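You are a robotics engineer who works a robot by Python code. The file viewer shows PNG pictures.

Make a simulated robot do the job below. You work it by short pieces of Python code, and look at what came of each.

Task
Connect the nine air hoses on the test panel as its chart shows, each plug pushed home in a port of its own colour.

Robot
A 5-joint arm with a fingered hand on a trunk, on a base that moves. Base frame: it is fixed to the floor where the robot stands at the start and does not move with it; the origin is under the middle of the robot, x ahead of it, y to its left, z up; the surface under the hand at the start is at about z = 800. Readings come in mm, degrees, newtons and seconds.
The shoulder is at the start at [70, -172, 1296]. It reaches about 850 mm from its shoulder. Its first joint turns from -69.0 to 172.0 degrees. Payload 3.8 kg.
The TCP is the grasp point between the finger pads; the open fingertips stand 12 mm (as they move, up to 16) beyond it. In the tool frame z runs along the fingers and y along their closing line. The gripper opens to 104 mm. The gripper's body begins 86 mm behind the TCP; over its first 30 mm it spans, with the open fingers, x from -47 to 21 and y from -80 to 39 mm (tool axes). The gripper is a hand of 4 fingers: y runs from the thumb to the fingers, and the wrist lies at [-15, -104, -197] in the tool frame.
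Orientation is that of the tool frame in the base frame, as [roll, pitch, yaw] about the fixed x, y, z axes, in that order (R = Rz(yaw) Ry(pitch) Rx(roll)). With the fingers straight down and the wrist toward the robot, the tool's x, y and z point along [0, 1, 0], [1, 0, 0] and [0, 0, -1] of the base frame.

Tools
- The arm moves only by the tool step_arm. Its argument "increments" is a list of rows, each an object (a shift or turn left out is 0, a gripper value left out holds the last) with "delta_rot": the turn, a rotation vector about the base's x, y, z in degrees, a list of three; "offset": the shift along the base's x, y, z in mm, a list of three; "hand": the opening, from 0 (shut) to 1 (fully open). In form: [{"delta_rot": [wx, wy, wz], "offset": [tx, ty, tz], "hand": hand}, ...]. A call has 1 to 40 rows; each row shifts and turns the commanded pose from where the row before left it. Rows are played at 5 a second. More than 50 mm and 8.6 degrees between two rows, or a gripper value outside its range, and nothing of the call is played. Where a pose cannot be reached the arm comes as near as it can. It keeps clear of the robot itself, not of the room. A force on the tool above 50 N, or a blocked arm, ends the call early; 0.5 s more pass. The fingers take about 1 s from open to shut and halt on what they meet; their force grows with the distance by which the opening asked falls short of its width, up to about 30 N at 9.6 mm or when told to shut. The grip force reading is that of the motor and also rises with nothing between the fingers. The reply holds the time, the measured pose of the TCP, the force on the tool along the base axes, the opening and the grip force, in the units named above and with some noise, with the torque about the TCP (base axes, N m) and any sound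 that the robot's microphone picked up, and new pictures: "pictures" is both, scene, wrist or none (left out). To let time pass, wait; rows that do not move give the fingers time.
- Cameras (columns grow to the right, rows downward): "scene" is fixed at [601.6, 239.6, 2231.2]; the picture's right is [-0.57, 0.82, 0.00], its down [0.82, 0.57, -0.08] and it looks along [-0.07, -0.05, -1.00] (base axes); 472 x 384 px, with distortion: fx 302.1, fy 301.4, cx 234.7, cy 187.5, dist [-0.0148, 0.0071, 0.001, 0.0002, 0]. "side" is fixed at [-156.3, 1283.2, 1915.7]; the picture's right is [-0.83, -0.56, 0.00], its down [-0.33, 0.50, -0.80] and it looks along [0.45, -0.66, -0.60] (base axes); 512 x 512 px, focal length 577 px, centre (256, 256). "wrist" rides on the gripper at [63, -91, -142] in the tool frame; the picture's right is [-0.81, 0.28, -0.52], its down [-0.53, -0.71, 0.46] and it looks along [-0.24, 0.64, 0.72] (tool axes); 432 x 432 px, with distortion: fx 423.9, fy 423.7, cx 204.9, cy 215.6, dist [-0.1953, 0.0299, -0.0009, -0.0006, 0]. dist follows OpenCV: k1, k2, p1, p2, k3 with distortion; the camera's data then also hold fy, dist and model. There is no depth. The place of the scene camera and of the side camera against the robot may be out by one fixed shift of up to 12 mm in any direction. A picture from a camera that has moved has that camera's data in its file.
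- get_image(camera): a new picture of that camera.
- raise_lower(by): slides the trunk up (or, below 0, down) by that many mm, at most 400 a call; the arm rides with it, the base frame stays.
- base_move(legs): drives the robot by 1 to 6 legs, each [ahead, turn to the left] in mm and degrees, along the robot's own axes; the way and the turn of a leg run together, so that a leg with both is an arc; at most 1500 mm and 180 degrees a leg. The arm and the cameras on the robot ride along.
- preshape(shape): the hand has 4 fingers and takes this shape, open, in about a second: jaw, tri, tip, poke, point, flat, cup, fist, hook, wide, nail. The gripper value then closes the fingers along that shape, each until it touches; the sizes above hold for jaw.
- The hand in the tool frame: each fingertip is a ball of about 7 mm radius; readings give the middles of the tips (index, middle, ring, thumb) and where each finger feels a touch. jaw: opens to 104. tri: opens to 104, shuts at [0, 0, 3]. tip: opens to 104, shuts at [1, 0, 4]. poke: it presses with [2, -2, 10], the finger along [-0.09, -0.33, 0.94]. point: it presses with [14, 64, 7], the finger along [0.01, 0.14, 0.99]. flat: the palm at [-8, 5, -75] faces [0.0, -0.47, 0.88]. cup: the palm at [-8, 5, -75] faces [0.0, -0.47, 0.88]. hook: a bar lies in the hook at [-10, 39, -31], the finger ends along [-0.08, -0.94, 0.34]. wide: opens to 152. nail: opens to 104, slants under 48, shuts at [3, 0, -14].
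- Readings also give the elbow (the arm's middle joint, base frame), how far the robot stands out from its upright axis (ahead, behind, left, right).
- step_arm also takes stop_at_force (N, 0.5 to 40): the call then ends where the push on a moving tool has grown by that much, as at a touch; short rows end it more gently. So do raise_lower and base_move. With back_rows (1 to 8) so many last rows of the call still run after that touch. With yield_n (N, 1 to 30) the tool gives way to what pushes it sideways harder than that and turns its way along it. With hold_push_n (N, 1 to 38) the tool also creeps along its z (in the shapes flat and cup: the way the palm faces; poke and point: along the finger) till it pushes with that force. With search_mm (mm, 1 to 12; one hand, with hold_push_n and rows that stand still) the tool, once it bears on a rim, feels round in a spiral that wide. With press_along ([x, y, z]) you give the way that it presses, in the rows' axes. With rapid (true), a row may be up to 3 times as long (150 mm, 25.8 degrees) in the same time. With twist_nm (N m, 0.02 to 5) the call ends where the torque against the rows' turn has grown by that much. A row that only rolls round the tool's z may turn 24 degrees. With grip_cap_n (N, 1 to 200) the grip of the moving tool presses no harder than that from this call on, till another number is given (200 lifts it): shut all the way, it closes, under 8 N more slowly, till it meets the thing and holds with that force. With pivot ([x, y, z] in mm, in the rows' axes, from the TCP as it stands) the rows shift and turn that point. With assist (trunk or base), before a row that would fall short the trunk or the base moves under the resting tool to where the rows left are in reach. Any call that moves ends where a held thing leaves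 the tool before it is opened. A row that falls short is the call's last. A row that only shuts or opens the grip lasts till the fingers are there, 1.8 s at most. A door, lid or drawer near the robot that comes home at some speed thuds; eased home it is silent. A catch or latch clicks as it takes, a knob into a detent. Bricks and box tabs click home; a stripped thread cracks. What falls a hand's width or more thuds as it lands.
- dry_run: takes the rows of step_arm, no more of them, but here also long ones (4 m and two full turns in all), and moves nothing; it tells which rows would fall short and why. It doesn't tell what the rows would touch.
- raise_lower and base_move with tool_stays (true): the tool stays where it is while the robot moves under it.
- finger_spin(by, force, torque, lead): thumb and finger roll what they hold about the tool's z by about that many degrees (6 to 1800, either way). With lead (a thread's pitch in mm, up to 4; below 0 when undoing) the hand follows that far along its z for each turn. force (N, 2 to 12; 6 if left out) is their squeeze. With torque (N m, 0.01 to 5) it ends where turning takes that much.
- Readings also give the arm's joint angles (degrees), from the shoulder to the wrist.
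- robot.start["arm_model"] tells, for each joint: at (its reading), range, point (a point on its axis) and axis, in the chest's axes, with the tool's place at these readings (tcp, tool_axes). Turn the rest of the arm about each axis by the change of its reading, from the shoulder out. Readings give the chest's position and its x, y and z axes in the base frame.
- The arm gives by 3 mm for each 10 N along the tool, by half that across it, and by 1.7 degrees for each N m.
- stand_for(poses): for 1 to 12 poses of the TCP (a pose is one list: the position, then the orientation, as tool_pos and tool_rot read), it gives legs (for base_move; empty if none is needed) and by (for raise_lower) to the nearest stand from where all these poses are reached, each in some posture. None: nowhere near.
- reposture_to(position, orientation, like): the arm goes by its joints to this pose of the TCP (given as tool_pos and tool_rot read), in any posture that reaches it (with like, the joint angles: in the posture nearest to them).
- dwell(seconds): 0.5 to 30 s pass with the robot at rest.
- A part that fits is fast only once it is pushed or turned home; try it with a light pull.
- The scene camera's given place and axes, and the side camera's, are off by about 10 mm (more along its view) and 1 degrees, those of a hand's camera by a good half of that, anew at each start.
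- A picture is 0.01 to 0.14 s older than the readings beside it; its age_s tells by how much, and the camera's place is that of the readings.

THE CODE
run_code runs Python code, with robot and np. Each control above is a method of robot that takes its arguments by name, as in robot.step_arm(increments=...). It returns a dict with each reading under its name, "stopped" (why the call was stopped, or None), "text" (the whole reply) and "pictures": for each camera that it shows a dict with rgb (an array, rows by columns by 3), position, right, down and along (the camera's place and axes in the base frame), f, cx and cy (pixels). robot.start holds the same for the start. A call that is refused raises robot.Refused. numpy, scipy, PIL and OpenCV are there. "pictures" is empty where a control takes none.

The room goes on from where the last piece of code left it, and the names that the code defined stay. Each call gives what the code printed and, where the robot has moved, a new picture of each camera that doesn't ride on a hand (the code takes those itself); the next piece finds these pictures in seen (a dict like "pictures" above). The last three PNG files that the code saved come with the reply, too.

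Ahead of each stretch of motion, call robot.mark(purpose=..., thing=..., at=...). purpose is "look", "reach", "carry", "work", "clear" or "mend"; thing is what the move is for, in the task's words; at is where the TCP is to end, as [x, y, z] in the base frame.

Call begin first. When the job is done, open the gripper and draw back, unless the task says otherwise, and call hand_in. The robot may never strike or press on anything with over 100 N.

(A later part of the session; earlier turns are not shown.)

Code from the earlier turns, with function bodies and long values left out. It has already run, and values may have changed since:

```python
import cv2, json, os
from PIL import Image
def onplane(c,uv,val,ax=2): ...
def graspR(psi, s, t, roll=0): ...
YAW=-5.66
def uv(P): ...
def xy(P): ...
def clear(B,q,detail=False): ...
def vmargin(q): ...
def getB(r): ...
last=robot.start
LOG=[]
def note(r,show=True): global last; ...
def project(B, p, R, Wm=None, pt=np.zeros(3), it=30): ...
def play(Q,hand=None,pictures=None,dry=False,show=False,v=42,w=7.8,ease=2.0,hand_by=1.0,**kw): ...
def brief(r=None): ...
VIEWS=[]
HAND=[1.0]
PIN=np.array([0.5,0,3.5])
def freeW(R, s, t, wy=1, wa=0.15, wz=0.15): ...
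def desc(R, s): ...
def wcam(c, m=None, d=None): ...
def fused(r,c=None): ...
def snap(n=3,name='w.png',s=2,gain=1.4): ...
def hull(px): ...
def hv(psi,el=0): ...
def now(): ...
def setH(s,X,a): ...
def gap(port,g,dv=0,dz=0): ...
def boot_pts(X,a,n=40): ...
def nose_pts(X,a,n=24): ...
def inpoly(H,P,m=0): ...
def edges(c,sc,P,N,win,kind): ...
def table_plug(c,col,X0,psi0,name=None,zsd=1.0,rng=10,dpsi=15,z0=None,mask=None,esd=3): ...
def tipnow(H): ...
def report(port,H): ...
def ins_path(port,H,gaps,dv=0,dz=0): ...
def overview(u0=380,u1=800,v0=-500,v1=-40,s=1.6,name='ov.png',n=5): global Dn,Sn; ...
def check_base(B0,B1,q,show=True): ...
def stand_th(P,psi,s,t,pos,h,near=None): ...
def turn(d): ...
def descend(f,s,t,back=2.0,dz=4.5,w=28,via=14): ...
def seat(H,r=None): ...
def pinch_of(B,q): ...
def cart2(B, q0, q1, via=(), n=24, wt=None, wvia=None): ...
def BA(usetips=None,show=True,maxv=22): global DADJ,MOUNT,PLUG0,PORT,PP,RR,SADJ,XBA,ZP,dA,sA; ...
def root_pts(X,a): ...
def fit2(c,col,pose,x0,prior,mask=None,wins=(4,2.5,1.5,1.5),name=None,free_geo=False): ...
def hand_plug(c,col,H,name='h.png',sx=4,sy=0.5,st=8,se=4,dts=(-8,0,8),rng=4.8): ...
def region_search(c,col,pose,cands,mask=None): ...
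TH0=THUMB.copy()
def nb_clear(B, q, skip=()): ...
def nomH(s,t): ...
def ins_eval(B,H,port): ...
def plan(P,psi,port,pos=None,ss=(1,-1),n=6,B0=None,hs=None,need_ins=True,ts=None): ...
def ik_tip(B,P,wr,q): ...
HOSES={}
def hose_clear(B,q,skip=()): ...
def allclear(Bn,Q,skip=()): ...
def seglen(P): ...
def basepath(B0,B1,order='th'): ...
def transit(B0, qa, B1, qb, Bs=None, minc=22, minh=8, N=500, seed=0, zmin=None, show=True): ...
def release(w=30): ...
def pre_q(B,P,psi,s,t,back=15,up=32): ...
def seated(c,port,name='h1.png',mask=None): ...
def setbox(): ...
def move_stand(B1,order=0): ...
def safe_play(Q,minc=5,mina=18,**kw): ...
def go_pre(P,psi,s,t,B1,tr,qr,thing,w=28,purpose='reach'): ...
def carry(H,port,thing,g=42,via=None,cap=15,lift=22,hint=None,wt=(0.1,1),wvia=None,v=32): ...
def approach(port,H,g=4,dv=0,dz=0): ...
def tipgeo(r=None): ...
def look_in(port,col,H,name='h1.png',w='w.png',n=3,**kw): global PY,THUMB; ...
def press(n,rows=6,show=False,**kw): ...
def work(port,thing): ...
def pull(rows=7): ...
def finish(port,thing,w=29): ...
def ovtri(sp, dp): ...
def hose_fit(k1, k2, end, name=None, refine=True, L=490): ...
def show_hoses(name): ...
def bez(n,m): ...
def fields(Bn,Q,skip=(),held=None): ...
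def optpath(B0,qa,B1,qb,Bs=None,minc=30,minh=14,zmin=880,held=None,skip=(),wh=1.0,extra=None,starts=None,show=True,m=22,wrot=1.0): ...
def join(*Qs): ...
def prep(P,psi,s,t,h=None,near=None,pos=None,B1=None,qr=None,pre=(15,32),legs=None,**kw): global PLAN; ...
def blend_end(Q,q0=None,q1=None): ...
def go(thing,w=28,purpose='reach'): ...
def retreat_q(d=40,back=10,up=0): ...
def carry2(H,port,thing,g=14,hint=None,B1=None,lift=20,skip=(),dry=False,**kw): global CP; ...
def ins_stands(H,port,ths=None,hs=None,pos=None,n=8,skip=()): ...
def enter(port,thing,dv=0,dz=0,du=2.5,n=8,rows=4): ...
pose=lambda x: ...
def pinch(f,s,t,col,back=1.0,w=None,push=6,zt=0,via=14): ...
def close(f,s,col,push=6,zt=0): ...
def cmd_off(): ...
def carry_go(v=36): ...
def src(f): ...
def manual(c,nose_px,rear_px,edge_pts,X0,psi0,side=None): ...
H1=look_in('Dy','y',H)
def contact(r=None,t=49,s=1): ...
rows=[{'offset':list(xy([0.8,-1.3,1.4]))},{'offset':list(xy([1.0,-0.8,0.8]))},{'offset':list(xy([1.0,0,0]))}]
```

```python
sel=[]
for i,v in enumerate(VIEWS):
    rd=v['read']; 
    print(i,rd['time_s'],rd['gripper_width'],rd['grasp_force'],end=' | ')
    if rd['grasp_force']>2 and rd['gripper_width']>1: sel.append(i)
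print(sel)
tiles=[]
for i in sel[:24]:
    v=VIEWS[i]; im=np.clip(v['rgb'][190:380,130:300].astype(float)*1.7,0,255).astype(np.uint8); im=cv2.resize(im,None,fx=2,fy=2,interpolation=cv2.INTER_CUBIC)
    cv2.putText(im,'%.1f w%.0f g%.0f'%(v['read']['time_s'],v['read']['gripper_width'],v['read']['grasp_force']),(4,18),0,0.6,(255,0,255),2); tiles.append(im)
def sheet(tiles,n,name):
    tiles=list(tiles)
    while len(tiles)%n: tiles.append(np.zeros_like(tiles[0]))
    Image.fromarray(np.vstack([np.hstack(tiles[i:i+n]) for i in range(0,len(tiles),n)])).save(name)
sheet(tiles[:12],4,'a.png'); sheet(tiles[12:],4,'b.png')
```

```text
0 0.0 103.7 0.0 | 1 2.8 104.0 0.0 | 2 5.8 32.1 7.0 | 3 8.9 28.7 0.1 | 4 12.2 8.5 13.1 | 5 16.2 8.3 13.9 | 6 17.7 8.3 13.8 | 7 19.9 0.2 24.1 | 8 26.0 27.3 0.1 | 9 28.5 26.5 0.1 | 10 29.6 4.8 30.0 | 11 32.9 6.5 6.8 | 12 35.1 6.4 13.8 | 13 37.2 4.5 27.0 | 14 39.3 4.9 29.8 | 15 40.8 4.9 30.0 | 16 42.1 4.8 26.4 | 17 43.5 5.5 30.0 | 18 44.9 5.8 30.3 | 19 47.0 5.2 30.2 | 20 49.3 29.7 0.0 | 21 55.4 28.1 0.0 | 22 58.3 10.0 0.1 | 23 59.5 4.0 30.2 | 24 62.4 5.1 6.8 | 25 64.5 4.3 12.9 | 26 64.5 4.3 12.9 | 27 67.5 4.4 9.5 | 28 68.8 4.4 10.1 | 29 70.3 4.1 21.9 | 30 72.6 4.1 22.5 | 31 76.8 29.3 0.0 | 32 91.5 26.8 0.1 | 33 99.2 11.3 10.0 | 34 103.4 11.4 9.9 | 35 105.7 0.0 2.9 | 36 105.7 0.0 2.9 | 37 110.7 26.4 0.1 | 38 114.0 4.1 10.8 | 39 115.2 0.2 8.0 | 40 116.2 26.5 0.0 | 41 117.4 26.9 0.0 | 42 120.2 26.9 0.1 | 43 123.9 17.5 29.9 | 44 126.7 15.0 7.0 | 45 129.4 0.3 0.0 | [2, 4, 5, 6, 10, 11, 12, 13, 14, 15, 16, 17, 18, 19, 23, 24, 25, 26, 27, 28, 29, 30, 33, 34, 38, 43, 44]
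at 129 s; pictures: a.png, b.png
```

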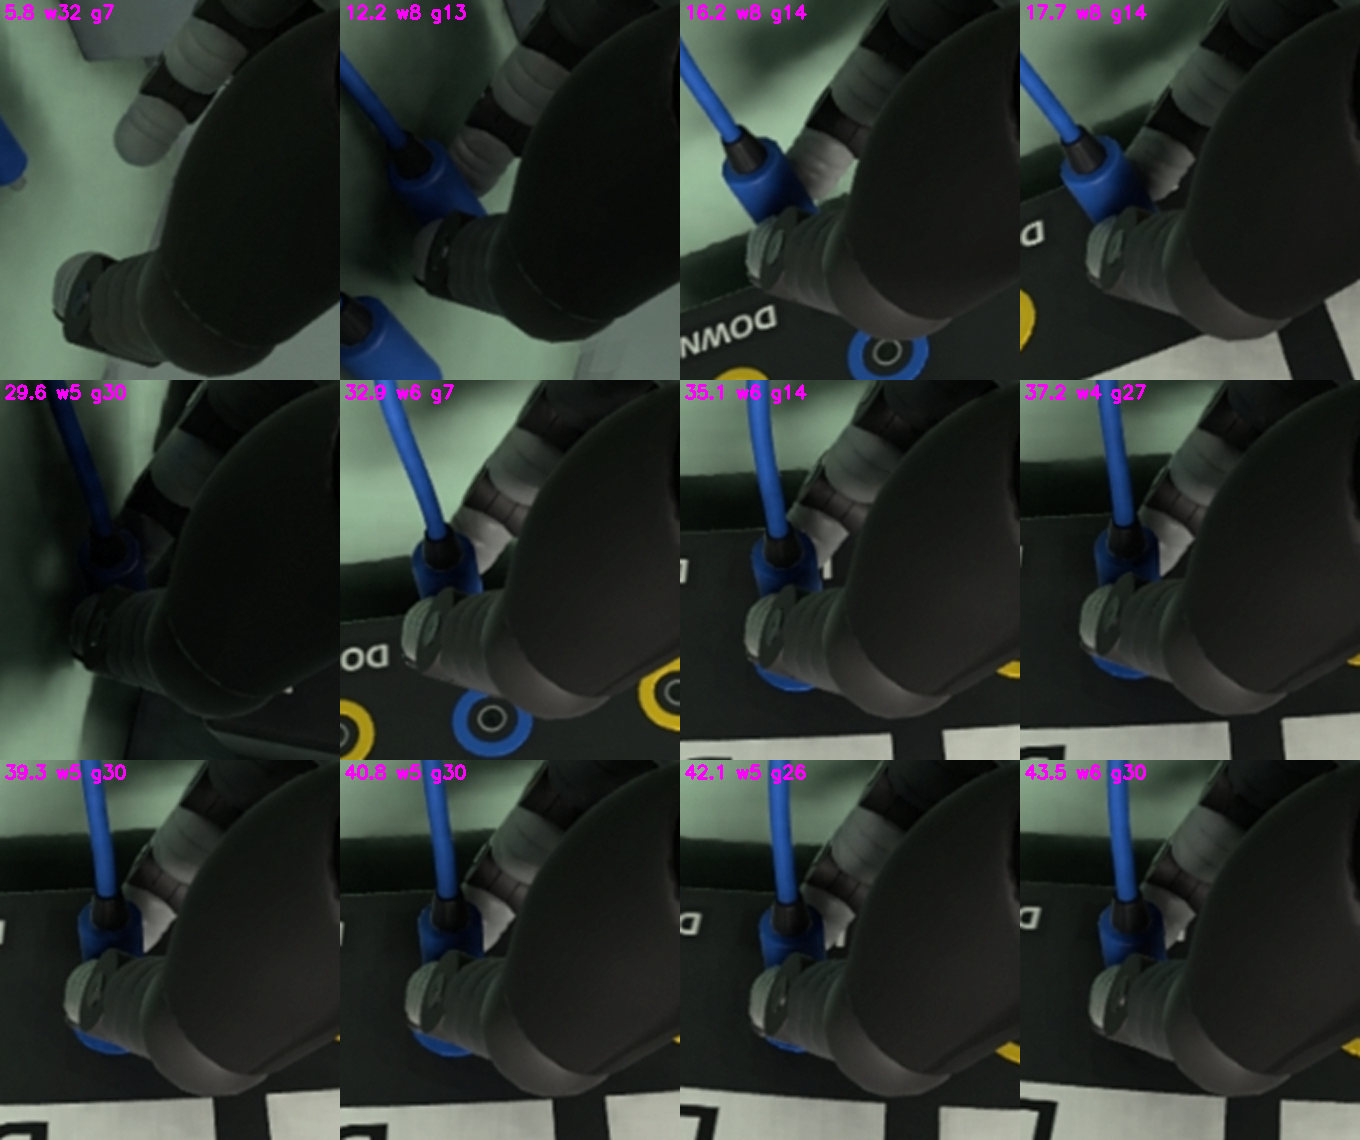

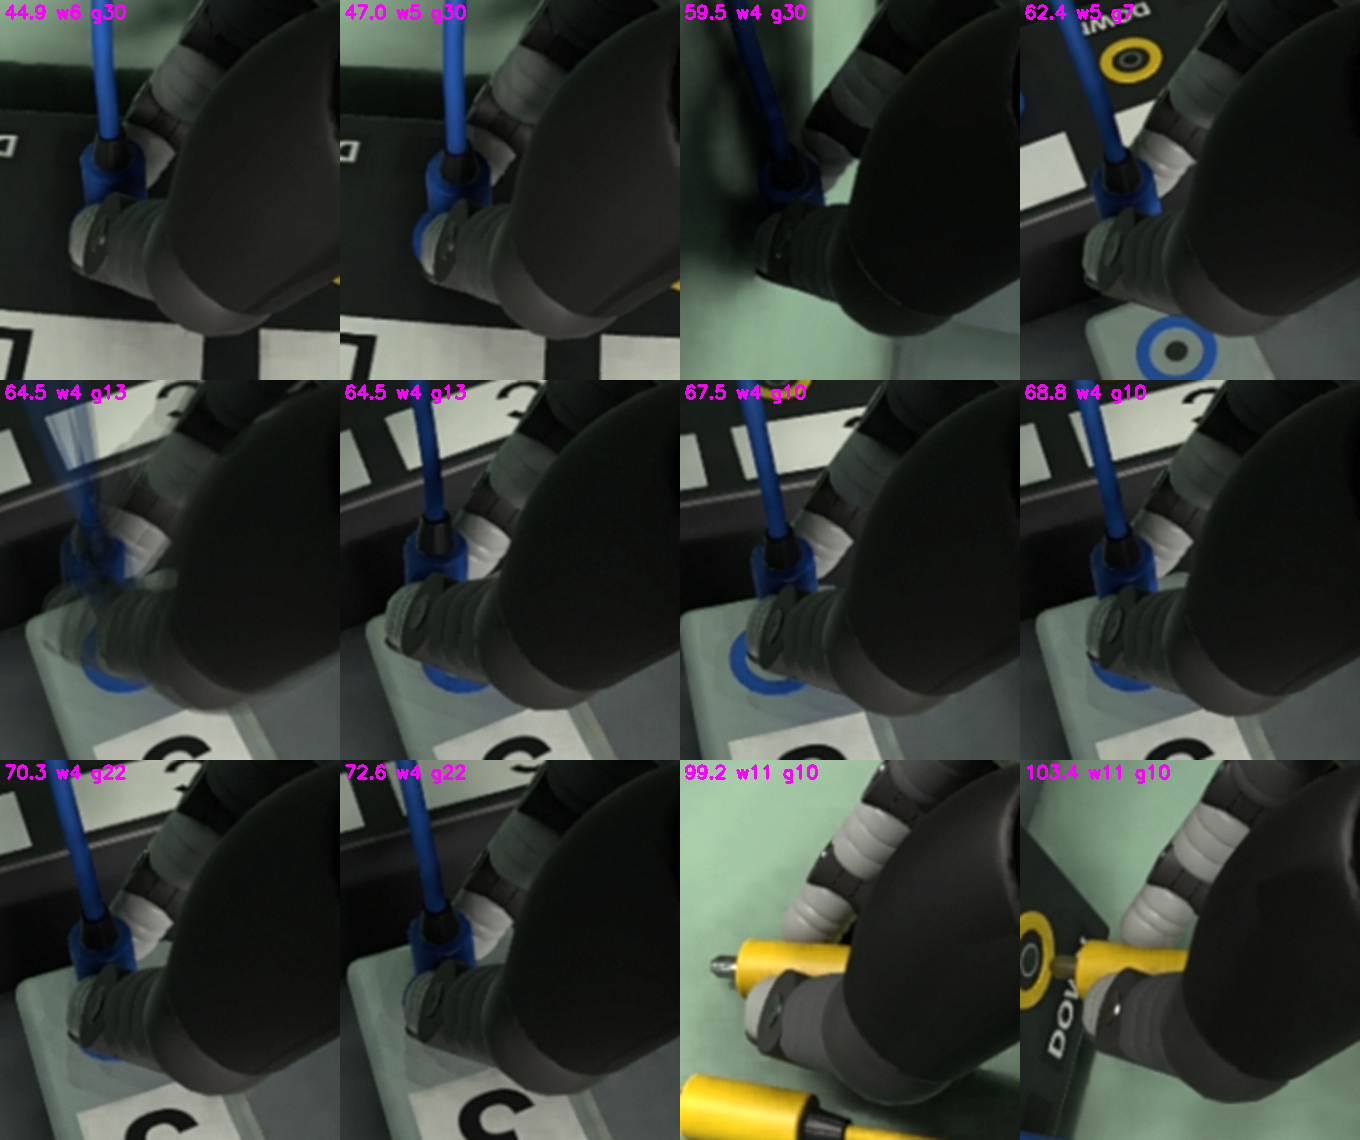

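```python
overview(380,800,-500,-40,2.0)
c=snap(4,gain=1.5); wc=wcam(c)
print(uv(onplane(wc,(303,403),ZP)),uv(onplane(wc,(296,412),ZP)),uv(onplane(wc,(280,431),ZP)),uv(onplane(wc,(350,335),803)))
```

```text
[ 669.71 -230.05  806.87] [ 672.77 -225.03  806.87] [ 679.79 -214.24  806.87] [ 648.99 -267.84  803.  ]
at 129 s; pictures: ov.png, w.png
```

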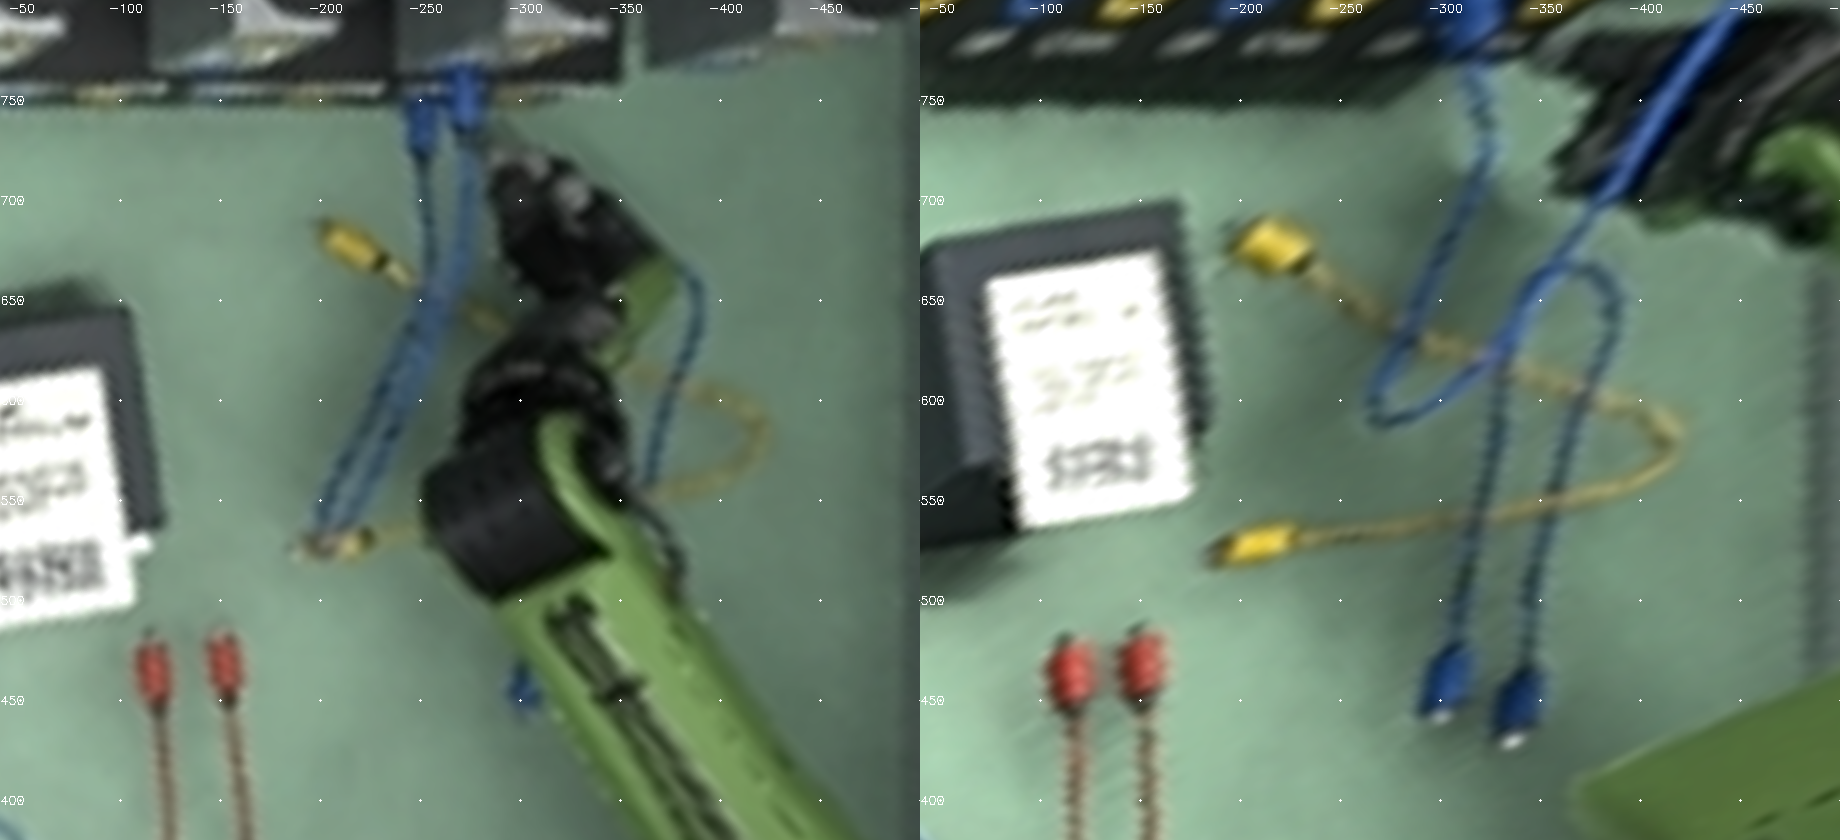

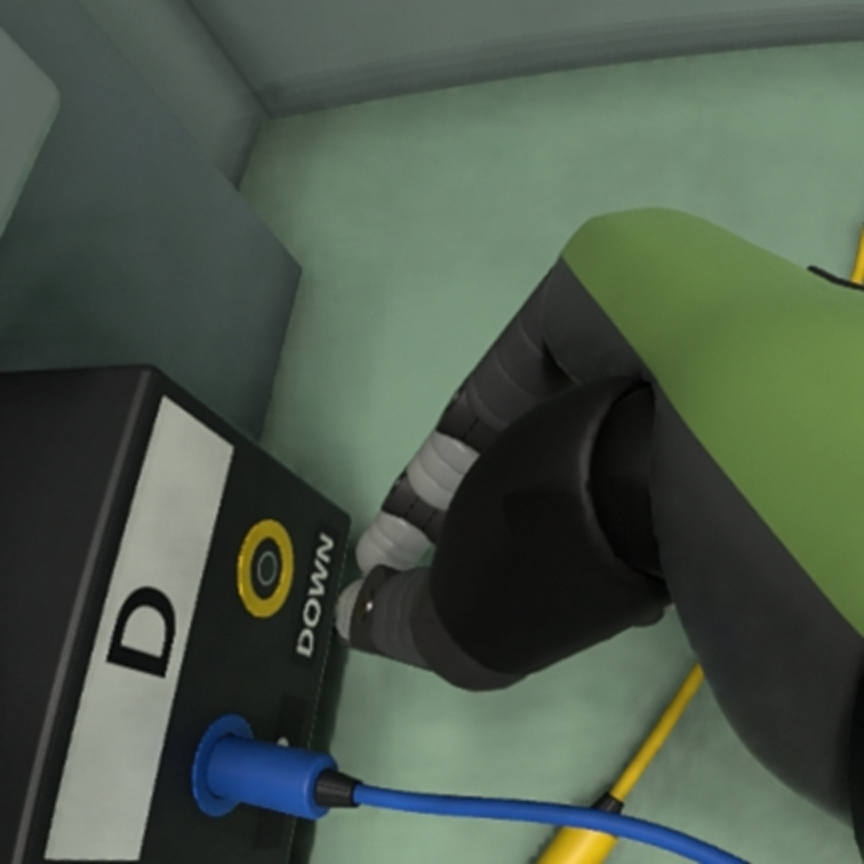

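```python
Xa=xy([679.8,-214.3,ZP]); psa=np.degrees(np.arctan2(16,10))+YAW; Xb=xy([530,-213,ZP]); psb=95
print(psa)
import time; t0=time.time()
for nm,X,ps in(('a',Xa,psa),('b',Xb,psb)):
    for s in (1,-1):
        print('---',nm,s)
        try: plan(X,ps,'Dy',ss=(s,),n=4)
        except Exception as e: print('err',e)
print(time.time()-t0)
print(HOSES['3b'].shape if hasattr(HOSES['3b'],'shape') else type(HOSES['3b'])); print(np.array([uv(p) for p in HOSES['3b']])[::4].round(0).tolist())
```

```text
52.35126959287144
--- a 1
11.0 s 1 t 49 B [ 109.4   11.2   16.4 1283.6] q [-25.  48.  90. -10. 115.] clr 2 70 32 m 41 ins {'roll': 18, 'q': array([-10.,  45., 103., -71., 153.]), 'm': 11, 'ch': 25, 'ca': 76, 'nb': 15}
11.3 s 1 t 49 B [ 109.4   11.2   16.2 1280. ] q [-25.  49.  91. -11. 115.] clr 2 68 32 m 41 ins {'roll': 18, 'q': array([-10.,  45., 103., -72., 153.]), 'm': 12, 'ch': 25, 'ca': 76, 'nb': 15}
11.5 s 1 t 49 B [ 109.4   11.2   16.8 1296.5] q [-24.  46.  87.  -8. 113.] clr 2 78 32 m 42 ins {'roll': 19, 'q': array([-11.,  45., 101., -69., 154.]), 'm': 10, 'ch': 25, 'ca': 78, 'nb': 15}
11.7 s 1 t 47 B [ 109.4   11.2   17.3 1296.5] q [-25.  47.  89. -11. 113.] clr 4 75 30 m 41 ins {'roll': 17, 'q': array([-11.,  45., 101., -71., 152.]), 'm': 13, 'ch': 24, 'ca': 81, 'nb': 15}
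--- a -1
71.3 s -1 t 52 B [ 109.4   11.2   47.  1200. ] q [-58.  72.  40.  94. -29.] clr 13 36 23 m 8 ins None
--- b 1
18.6 s 1 t 44 B [ 109.4   11.2   21.2 1296.5] q [-50.  62.  85.  29. 102.] clr 6 27 63 m 16 ins {'roll': 11, 'q': array([-15.,  49., 102., -76., 154.]), 'm': 10, 'ch': 23, 'ca': 77, 'nb': 14}
32.0 s 1 t 47 B [ 109.4   11.2   22.3 1296.5] q [-50.  61.  82.  34. 103.] clr 4 32 63 m 16 ins None
32.6 s 1 t 49 B [ 109.4   11.2   23.1 1296.5] q [-49.  59.  80.  37. 104.] clr 2 36 63 m 17 ins None
39.8 s 1 t 47 B [ 109.4   11.2   33.9 1360. ] q [-46.  47.  61.  46.  98.] clr 4 58 63 m 20 ins {'roll': 75, 'q': array([ -44.,   62.,   66.,   19., -129.]), 'm': 22, 'ch': 21, 'ca': 37, 'nb': 30}
--- b -1
1.0287871360778809
(110, 3)
[[717.0, -199.0, 987.0], [699.0, -198.0, 987.0], [680.0, -194.0, 986.0], [662.0, -189.0, 985.0], [643.0, -183.0, 983.0], [625.0, -177.0, 981.0], [608.0, -170.0, 978.0], [592.0, -163.0, 974.0], [577.0, -157.0, 968.0], [563.0, -153.0, 962.0], [551.0, -150.0, 953.0], [539.0, -150.0, 942.0], [529.0, -154.0, 929.0], [521.0, -159.0, 914.0], [522.0, -165.0, 899.0], [530.0, -169.0, 886.0], [542.0, -174.0, 876.0], [553.0, -181.0, 869.0], [565.0, -189.0, 865.0], [578.0, -198.0, 864.0], [591.0, -207.0, 864.0], [606.0, -214.0, 865.0], [622.0, -219.0, 866.0], [639.0, -223.0, 867.0], [657.0, -225.0, 868.0], [676.0, -226.0, 869.0], [695.0, -226.0, 870.0], [713.0, -226.0, 870.0]]
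at 129 s; pictures: none, as the robot has not moved
```

```python
def touch_down(n=3):
    for i in range(4):
        r=note(robot.step_arm(increments=[{}]*(3 if i==0 else 2),hold_push_n=n,press_along=[0,0,-1],grip_cap_n=200),False); z=(now()[2]+now()[4])[2]; t_=r.get('touch') or [None]*4
        print('pressed',r['ft_force'],'pinch z %.1f'%z,'w',r['gripper_width'],'gf',r['grasp_force'],t_)
        if r['ft_force'][2]>1.7: break
    return r,z,t_
def close2(f,s,col,push=5,zt=0):
    r=note(robot.step_arm(increments=[{'hand':0.0},{},{}],hold_push_n=push,press_along=[0,0,-1],grip_cap_n=200),False); HAND[0]=0
    for i in range(2):
        ft=np.array(r['fingertips'])
        if r['grasp_force']>24 and np.linalg.norm(ft[0]-ft[3])<26.5: break
        print('still closing',r['grasp_force'],r['gripper_width'],r['fingertips'],r.get('touch')); r=note(robot.step_arm(increments=[{},{}],hold_push_n=push,press_along=[0,0,-1]),False)
    brief(); p,R=fused(last); Hg=setH(s,R.T@(np.r_[f['X'][:2],ZP+zt]-p),R.T@hv(f['x'][3])); Hg['X'][1]=-0.5; print('expected in hand',Hg['X'],round(Hg['t'],1),round(Hg['e'],1)); contact(t=Hg['t'],s=s)
    H=look_in(None,col,Hg,st=2,se=2,dts=(0,),rng=3.6); return H or Hg
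def pinch2(f,s,t,col,back=1.0,w=None,zt=0,via=10,dz=2.5):
    Q=descend(f,s,t,back=back,dz=dz+zt,via=via); r=play(Q,hand=None if w is None else w/104,v=18,hand_by=0.6)
    if r['stopped']: print(r['text']); raise RuntimeError('stopped')
    print('down',r['ft_force'],r.get('touch'),'pinch z %.1f'%(now()[2]+now()[4])[2])
    r,z,t_=touch_down()
    if t_[1] or t_[2] or z>ZP+3.5+zt or r['grasp_force']>2: print('UNEXPECTED TOUCH'); snap(3,gain=2); return None
    return close2(f,s,col,5,zt)
B,q0,pin,R0,bias=now()
prep(Xa,psa,1,49,B1=B,qr=q0,pre=(32,18),minc=14,minh=10,zmin=825,wh=2,starts=((0.5,0),(0.5,[675,-275,845])))
print({k:(type(v),getattr(v,'shape',None)) for k,v in PLAN.items()})
```

```text
stand [ 109.4   11.2   16.4 1296.5] pre q [-31.  55.  90.  -6. 122.] clr [15, 45, 23]
Traceback (most recent call last):
  File "code112", line 23, in <module>
    prep(Xa,psa,1,49,B1=B,qr=q0,pre=(32,18),minc=14,minh=10,zmin=825,wh=2,starts=((0.5,0),(0.5,[675,-275,845])))
    ~~~~^^^^^^^^^^^^^^^^^^^^^^^^^^^^^^^^^^^^^^^^^^^^^^^^^^^^^^^^^^^^^^^^^^^^^^^^^^^^^^^^^^^^^^^^^^^^^^^^^^^^^^^^
ValueError: setting an array element with a sequence. The requested array has an inhomogeneous shape after 1 dimensions. The detected shape was (2,) + inhomogeneous part.
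at 129 s; pictures: none, as the robot has not moved
```

```python
def pre_pose(B1,P,psi,s,t,pre=(32,18)):
    Rg=graspR(psi,s,t); qg,Rg=project(B1,np.r_[P[:2],ZP+1],Rg,freeW(Rg,s,t,1,0.01,0.08),PIN)
    qp,Rp=project(B1,np.r_[P[:2],ZP]-hv(psi)*pre[0]+[0,0,pre[1]],Rg,freeW(Rg,s,t,1,0.3,0.3),PIN)
    print('grasp',desc(Rg,s),qg.round(0),clear(B1,qg,True),'| pre',desc(Rp,s),qp.round(0),[round(float(v[0])) for v in fields(B1[None],qp[None])[:3]])
    return qp,qg
def showQ(Bx,Q,n=8,**kw):
    ch,ca,cn,P_=allclear(np.tile(Bx,(len(Q),1)),Q); ii=np.linspace(0,len(Q)-1,n).astype(int)
    print('hand',ch[ii].round(0),'min %.0f'%ch.min(),'arm min %.0f'%ca.min(),'hoses',cn[ii].round(0),'min %.0f'%cn.min(),'margin %.0f'%vmargin(Q).min()); print('   ',P_[ii].round(0).astype(int).tolist())
qp,qg=pre_pose(B,Xa,psa,1,49)
tr=optpath(B,q0,B,qp,minc=14,minh=10,zmin=825,wh=2,starts=((0.5,0),))
showQ(B,tr['Q1'])
```

```text
grasp [52.1 50.5  0. ] [-23.  45.  86.  -7. 113.] {'table_hand': 1, 'manifold_hand': 43} | pre [53.8 47.  -2.5] [-31.  55.  90.  -8. 122.] [15, 44, 22]
path cost 532 order 0 length 80 clr hand 15 (inner 16) arm 44 hoses 10 (inner 10) margin 15 mid q [-23.  50.  97. -37. 140.] 
   pinch [[715, -271, 869], [713, -266, 859], [709, -262, 849], [704, -258, 842], [696, -253, 835], [687, -249, 831], [677, -245, 827], [663, -241, 825]]
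hand [16. 19. 22. 28. 23. 19. 15. 13.] min 13 arm min 44 hoses [15. 12. 10. 13. 14. 17. 20. 25.] min 10 margin 15
    [[715, -271, 869], [713, -266, 859], [709, -262, 849], [703, -257, 841], [696, -253, 835], [686, -248, 830], [675, -245, 827], [663, -241, 825]]
at 129 s; pictures: none, as the robot has not moved
```

```python
robot.mark(purpose='mend',thing='yellow hose plug',at=list(Xa.round(0)))
safe_play(tr['Q1'],hand=27/104,v=32,hand_by=0.9,grip_cap_n=200); brief()
c=snap(4,gain=1.6)
f=table_plug(c,'y',Xa,psa,'h1.png',mask=TH0+[-6,22])
```

```text
path clr hand 13 arm 44 plugs/hoses 10 margin 15 [[715, -271, 869], [710, -263, 851], [699, -255, 838], [683, -247, 829], [663, -241, 825]]
t 131.9 tcp uv [ 661.7 -242.5  825.3] B [ 109.4   11.2   16.4 1296.5] q [-30.8  54.8  90.6  -7.9 121.6] F uv [ 0.4  0.  -0.6] w 25.4 gf 0.0 bias [ 0.3  0.9 -1.4] [ 0.  -0.   0.1] stopped None
on bench [ 676.95 -215.93  806.31] [ 48.77 -12.43] sd [0.77 0.26 0.96 0.7  0.86] 81 95 0.34
at 132 s; pictures: scene, side, w.png, h1.png
```

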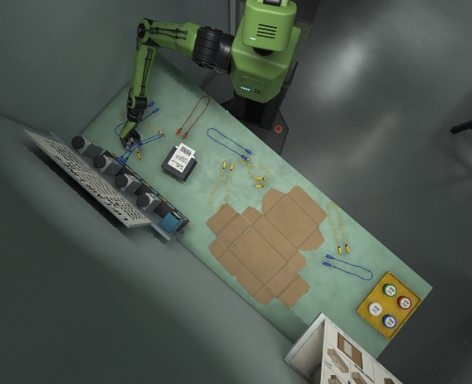

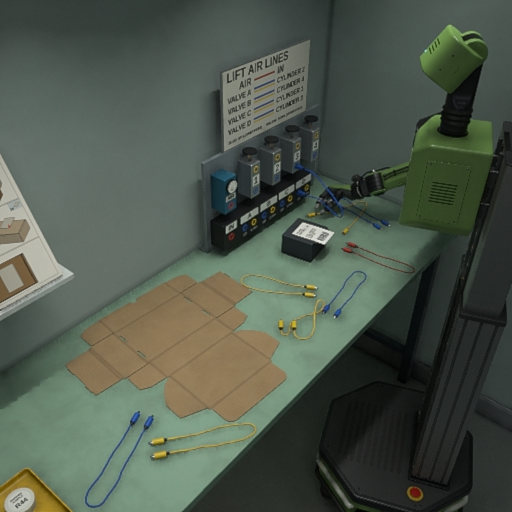

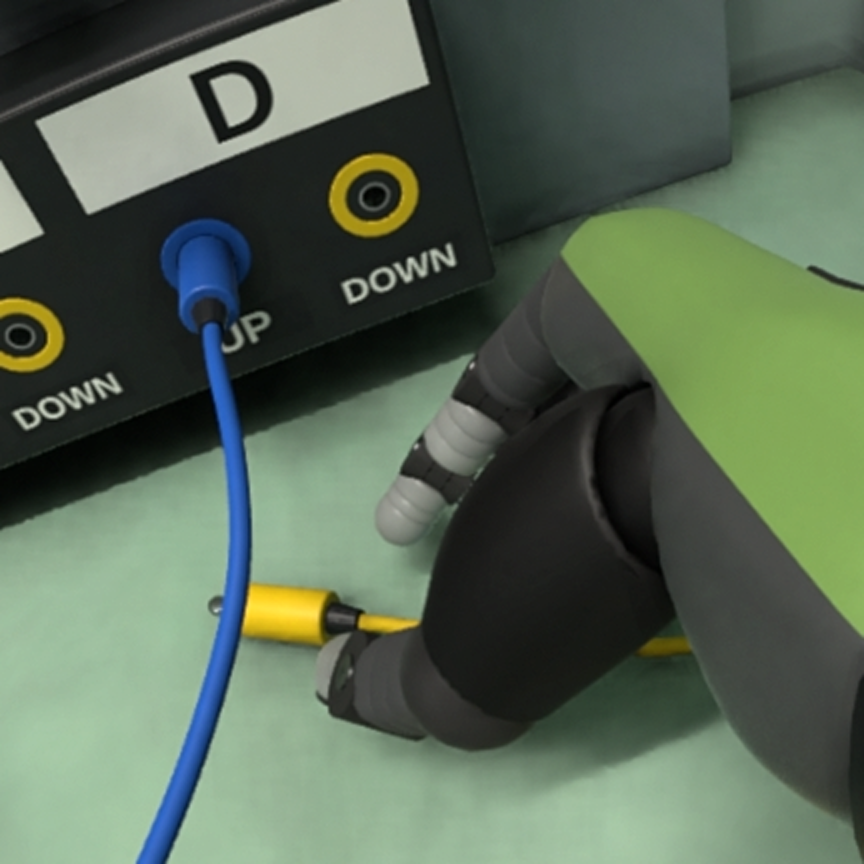

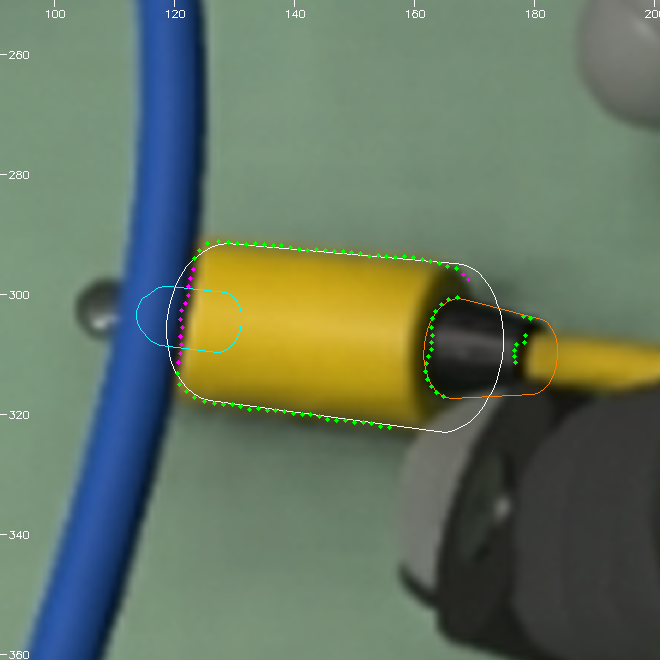

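```python
mk=np.array([[108,280],[129,280],[126,305],[123,330],[100,330]],float)
f=table_plug(c,'y',f['X']+hv(49)*1.5,49,'h1.png',mask=mk,esd=0.5,rng=4,dpsi=5)
```

```text
on bench [ 678.26 -213.17  806.58] [56.7  -0.01] sd [0.7  0.17 0.95 0.42 0.49] 92 96 0.31
at 132 s; pictures: h1.png
```

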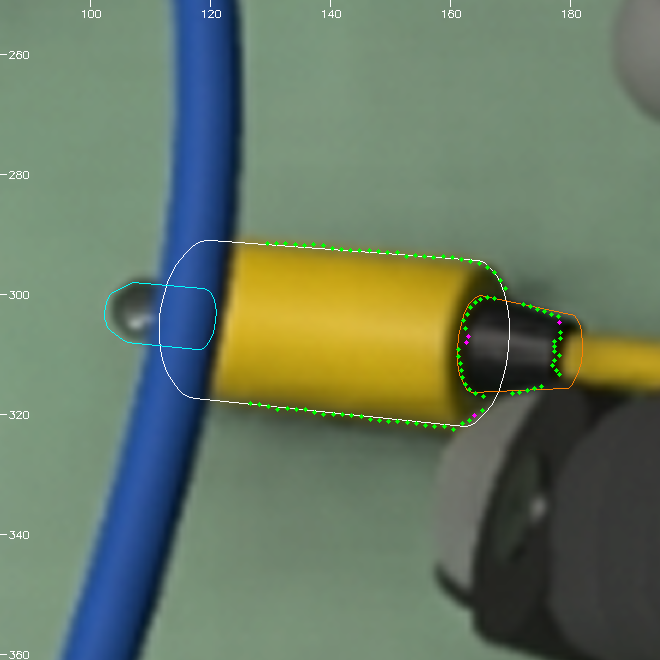

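```python
fh=dict(X=f['X'],x=np.r_[f['X'],52.0,0])
robot.mark(purpose='mend',thing='yellow hose plug',at=list(f['X'].round(0)))
Q=descend(fh,1,49,back=1.0,dz=2.5,via=9); r=play(Q,v=18)
print('down',r['stopped'],r['ft_force'],r.get('touch'),'pinch z %.1f'%(now()[2]+now()[4])[2])
r,z,t_=touch_down()
if t_[1] or t_[2] or z>ZP+3.5 or r['grasp_force']>2: print('UNEXPECTED TOUCH'); snap(3,gain=2)
else: H=close2(f,1,'y')
```

```text
pinch pose [52.  49.2  0. ] [-24.06  45.9   87.84  -8.85 112.81] {'table_hand': 3, 'manifold_hand': 45}
path: hand clr 4 (at 0.99) arm 45 tcp 12 joint margin 35; tcp uv [[661, -243, 827], [665, -237, 826], [668, -232, 826], [670, -227, 825], [672, -223, 824], [674, -221, 823], [675, -219, 821], [676, -218, 817]] [ 676. -217.  812.]
down None [-0.7, -0.3, 1.1] [None, None, None, [-5.7, -22.8, 11.6]] pinch z 809.2
pressed [0.3, -1.3, 3.5] pinch z 808.5 w 26.6 gf 0.0 [[-5.5, 21.4, 11.3], None, None, [-5.2, -22.8, 10.1]]
t 135.3 tcp uv [ 675.2 -217.3  810.9] B [ 109.    10.2   16.4 1294.9] q [-24.   46.   87.7  -8.5 112.6] F uv [ 1.1 -0.2  4.5] w 5.5 gf 30.7 bias [-1.   1.2  1.1] [ 0.1  0.  -0.1] stopped None
expected in hand [ 0.59 -0.5   6.32] 49.3 -4.5
t 135.3 tips [1.2 9.2 5.2] [  0.  -13.2   2.2] touch-tip (along,out,y) [(0.2, 3.3, -1.9), (3.0, 2.3, 3.3)] touch gap [ 0.2  2.  17.2] gf 30.7 w 5.5 F [ 1.1 -0.2  4.5]
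in hand [-0.62 -0.85  6.24 49.25 -4.5 ] sd [0.39 0.57 1.16 1.42 1.69] 32 32 0.41
rings {'Cy': ([-0.9, -0.3], 11.66, 48), 'Dy': ([-1.0, -0.4], 11.68, 48)}
plug centre from the tips middle: along 1.0, outward 2.6; tips apart 22.6 w 5.5 gf 30.7 [[-1.2, 7.3, 7.5], None, None, [0.2, -9.9, 6.0]]
   e from the tips -7.8
at 135 s; pictures: scene, side, w.png, h1.png
```

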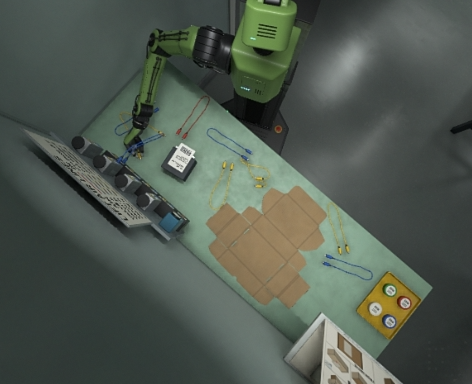

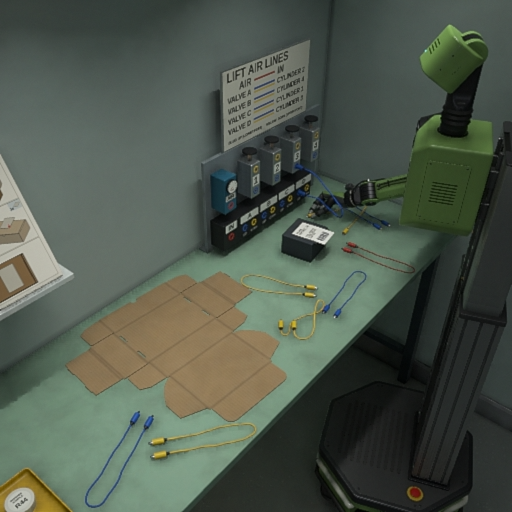

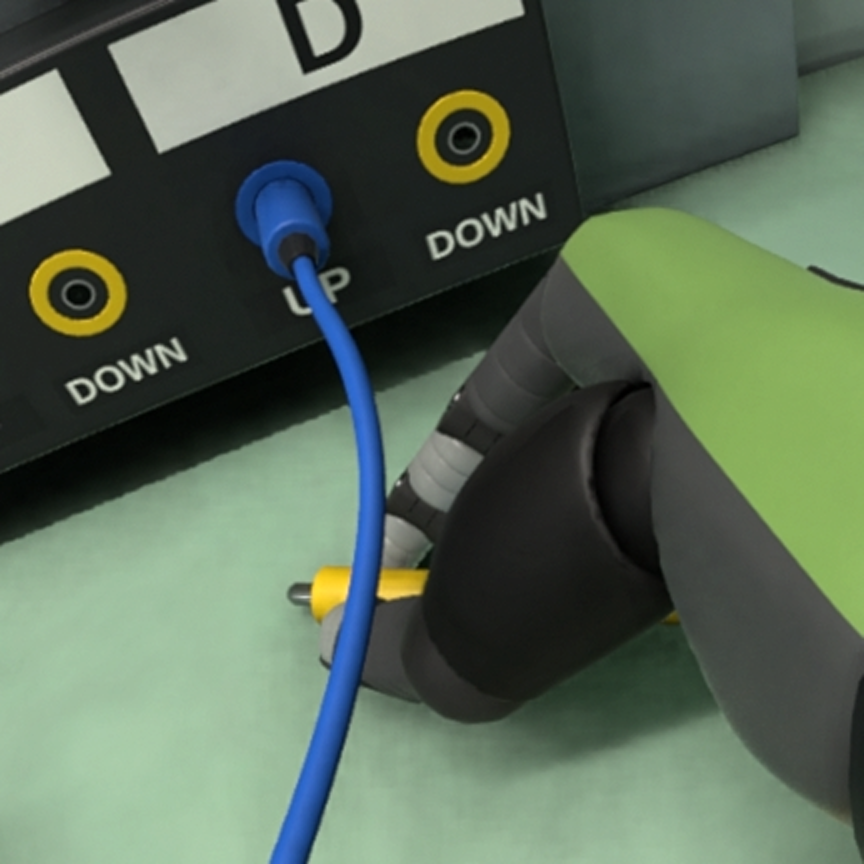

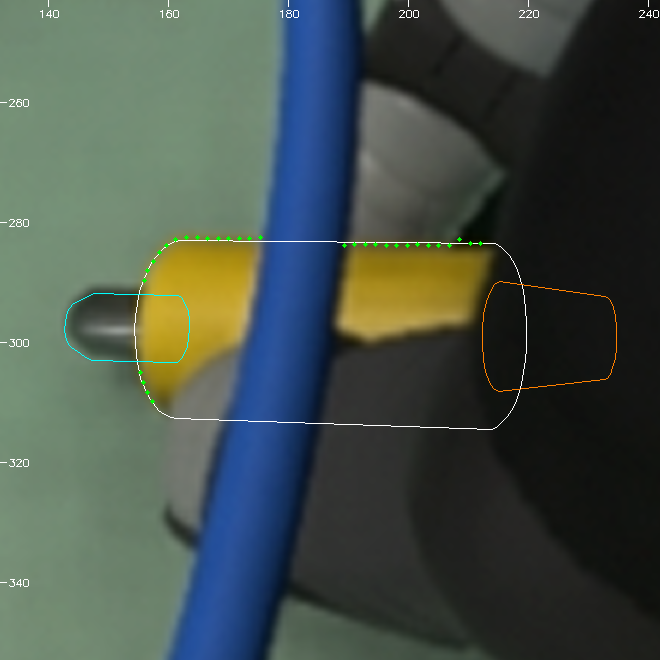

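```python
robot.mark(purpose='carry',thing='yellow hose plug',at=list(gap('Dy',32).round(0)))
r=note(robot.step_arm(increments=[{'offset':[0,0,4]},{'offset':[0,0,4]},{}],grip_cap_n=22),False); brief(); contact()
H1=look_in(None,'y',H,st=3,se=3)
```

```text
t 136.5 tcp uv [ 675.9 -217.6  815.4] B [ 109.    11.8   16.4 1295.5] q [-24.8  47.2  89.   -9.4 114. ] F uv [-0.4  0.3 -0.4] w 7.5 gf 9.4 bias [ 0.3 -0.3 -0.3] [ 0.1 -0.1  0.1] stopped None
t 136.5 tips [2.3 9.  4. ] [  0.  -13.2   2.2] touch-tip (along,out,y) [(-1.3, 1.2, -4.3), (2.1, 0.3, 5.6)] touch gap [-0.6  0.4 12.3] gf 9.4 w 7.5 F [-0.4  0.3 -0.4]
in hand [-0.43 -0.98  5.44 49.36 -4.99] sd [0.35 0.57 1.06 2.3  1.81] 31 32 0.19
rings {'Cy': ([-0.4, -1.0], 11.67, 48), 'Dy': ([-0.5, -1.2], 11.7, 48)}
plug centre from the tips middle: along 0.7, outward 2.7; tips apart 22.4 w 7.5 gf 9.4 [[0.5, 4.7, 3.8], None, None, [1.2, -7.6, 4.0]]
   e from the tips -7.4
at 136 s; pictures: scene, side, w.png, h1.png
```

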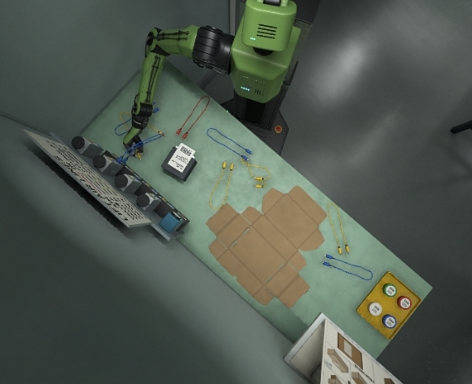

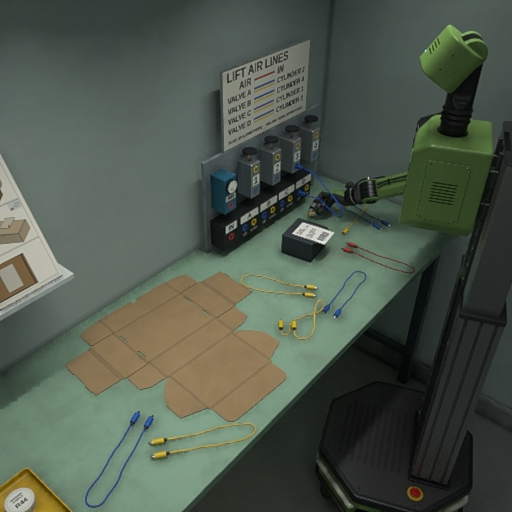

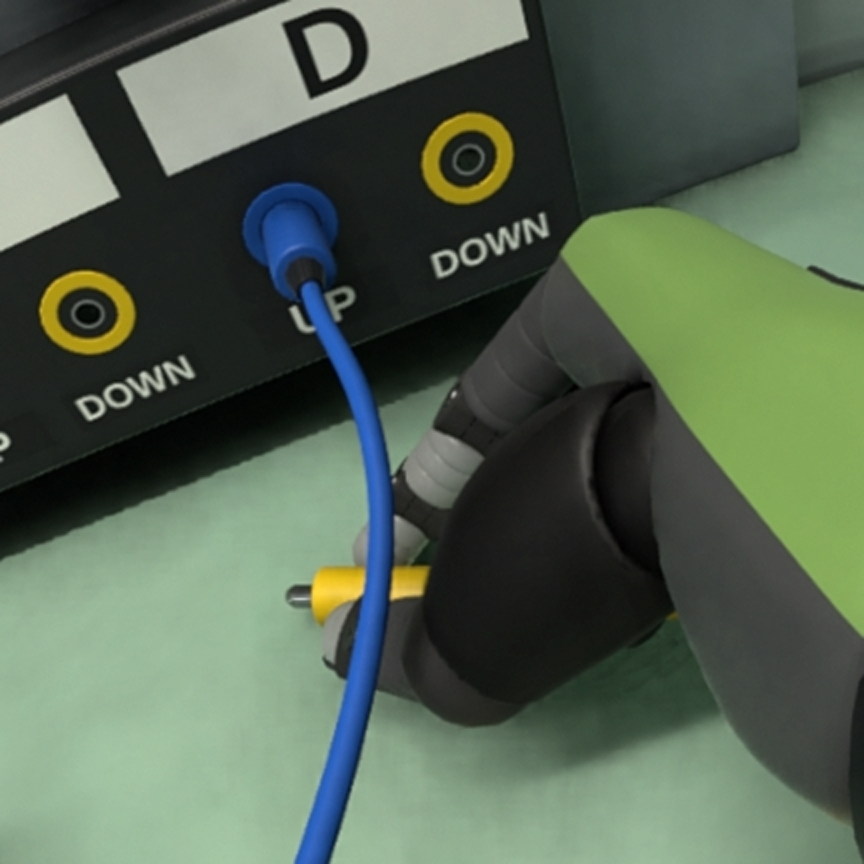

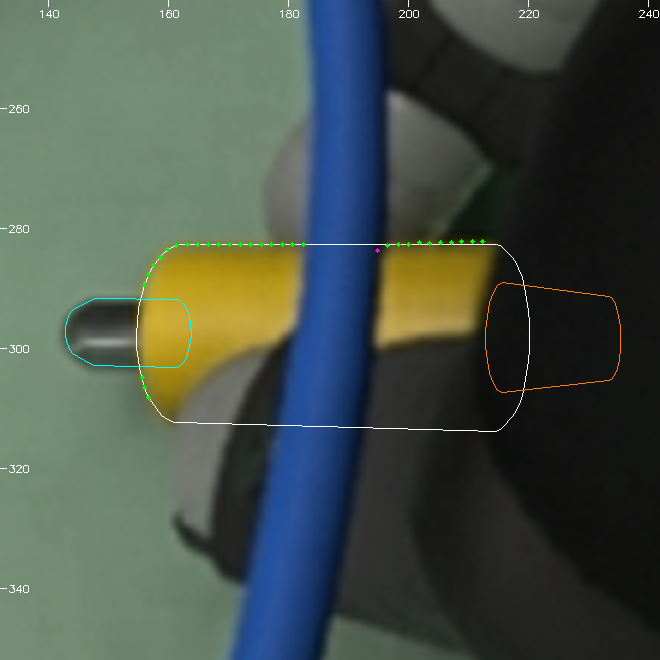

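```python
for i in range(2):
    r=note(robot.step_arm(increments=[{}]*3),False); contact(); print(r['stopped'])
    if r['stopped']: break
H2=look_in(None,'y',H1,st=3,se=3)
```

```text
t 137.2 tips [1.1 8.9 4.3] [  0.7 -13.8   3.3] touch-tip (along,out,y) [(-1.0, 0.4, -3.3), (-0.2, -1.0, 5.9)] touch gap [ 0.3  1.7 13.5] gf 9.7 w 8.9 F [ 0.2 -0.6 -0.7]
None
t 137.9 tips [1.1 8.9 4.3] [  0.7 -13.8   3.3] touch-tip (along,out,y) [(-1.3, -0.2, -3.7), (-0.2, -0.7, 5.4)] touch gap [-0.1  0.9 13.6] gf 9.9 w 8.9 F [-0.8 -0.3 -0.1]
None
in hand [-0.75 -1.09  4.71 49.13 -5.2 ] sd [0.51 0.58 1.52 2.92 2.68] 27 27 0.29
rings {'Cy': ([-0.3, -1.0], 11.66, 48), 'Dy': ([-0.4, -1.1], 11.69, 48)}
plug centre from the tips middle: along -0.5, outward 1.8; tips apart 22.7 w 8.9 gf 9.9 [[0.4, 5.2, 3.2], None, None, [1.1, -8.4, 2.7]]
   e from the tips -2.6
at 138 s; pictures: scene, side, w.png, h1.png
```

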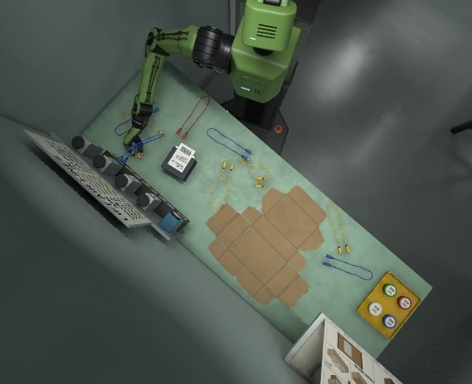

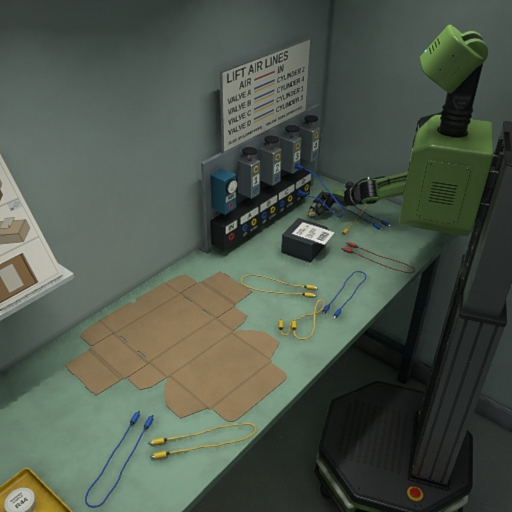

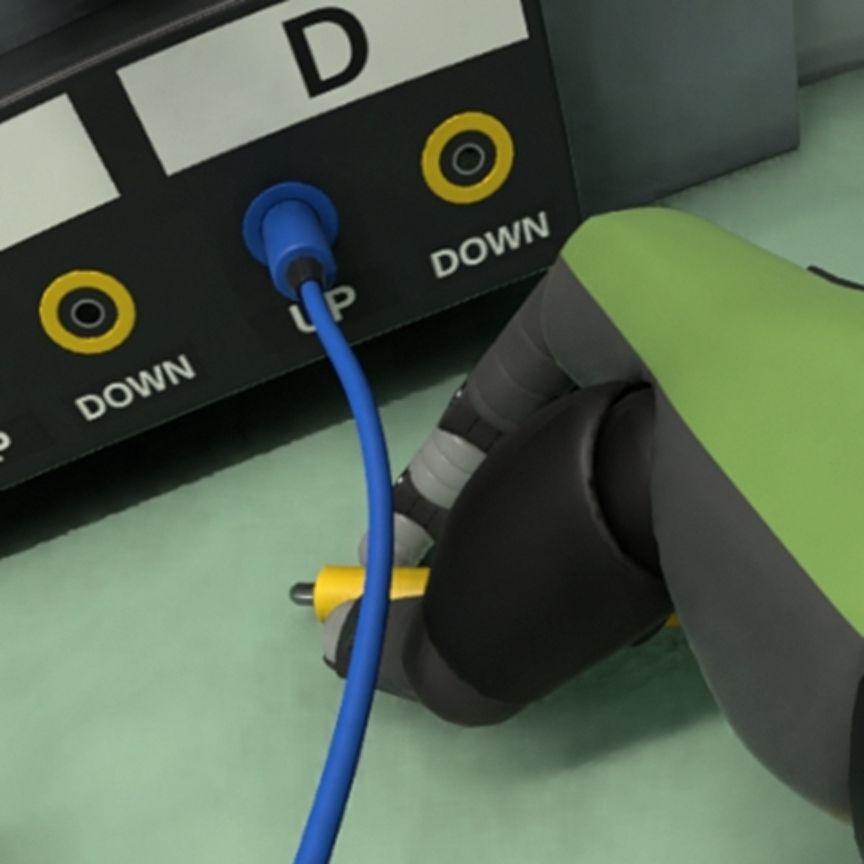

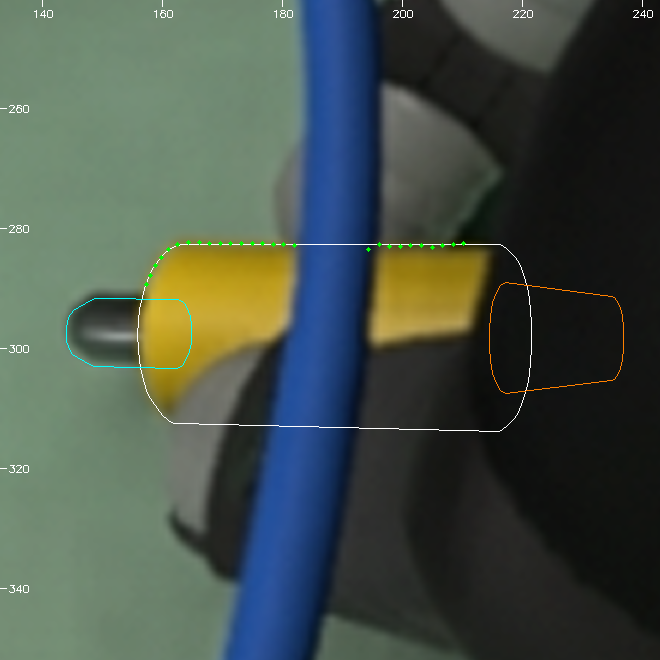

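```python
CAP=22; H=H2
carry2(H,'Dy','yellow hose plug',g=6,hint=18,wh=2,m=24,minh=10,minc=16,zmin=822,lift=0,starts=((0.5,0),(0.5,[680,-265,835])),dry=True)
showQ(getB(last),CP['tr']['Q1'])
```

```text
roll 20 [-14.  45. 106. -76. 159.] clr [23, 98, 19]
path cost 616 order 0 length 91 clr hand 5 (inner 9) arm 63 hoses 9 (inner 10) margin 13 mid q [-25.  51. 101. -44. 136.] 
   pinch [[677, -214, 814], [683, -230, 820], [686, -244, 825], [689, -253, 831], [692, -258, 838], [697, -263, 848], [699, -268, 858], [698, -273, 871]]
hand [ 2.  8. 13. 20. 27. 34. 32. 33.] min 2 arm min 63 hoses [12. 13. 13. 13. 13. 15. 15. 21.] min 12 margin 13
    [[677, -214, 814], [684, -232, 820], [686, -245, 825], [689, -253, 832], [693, -258, 839], [697, -263, 848], [699, -268, 859], [698, -273, 871]]
at 138 s; pictures: none, as the robot has not moved
```

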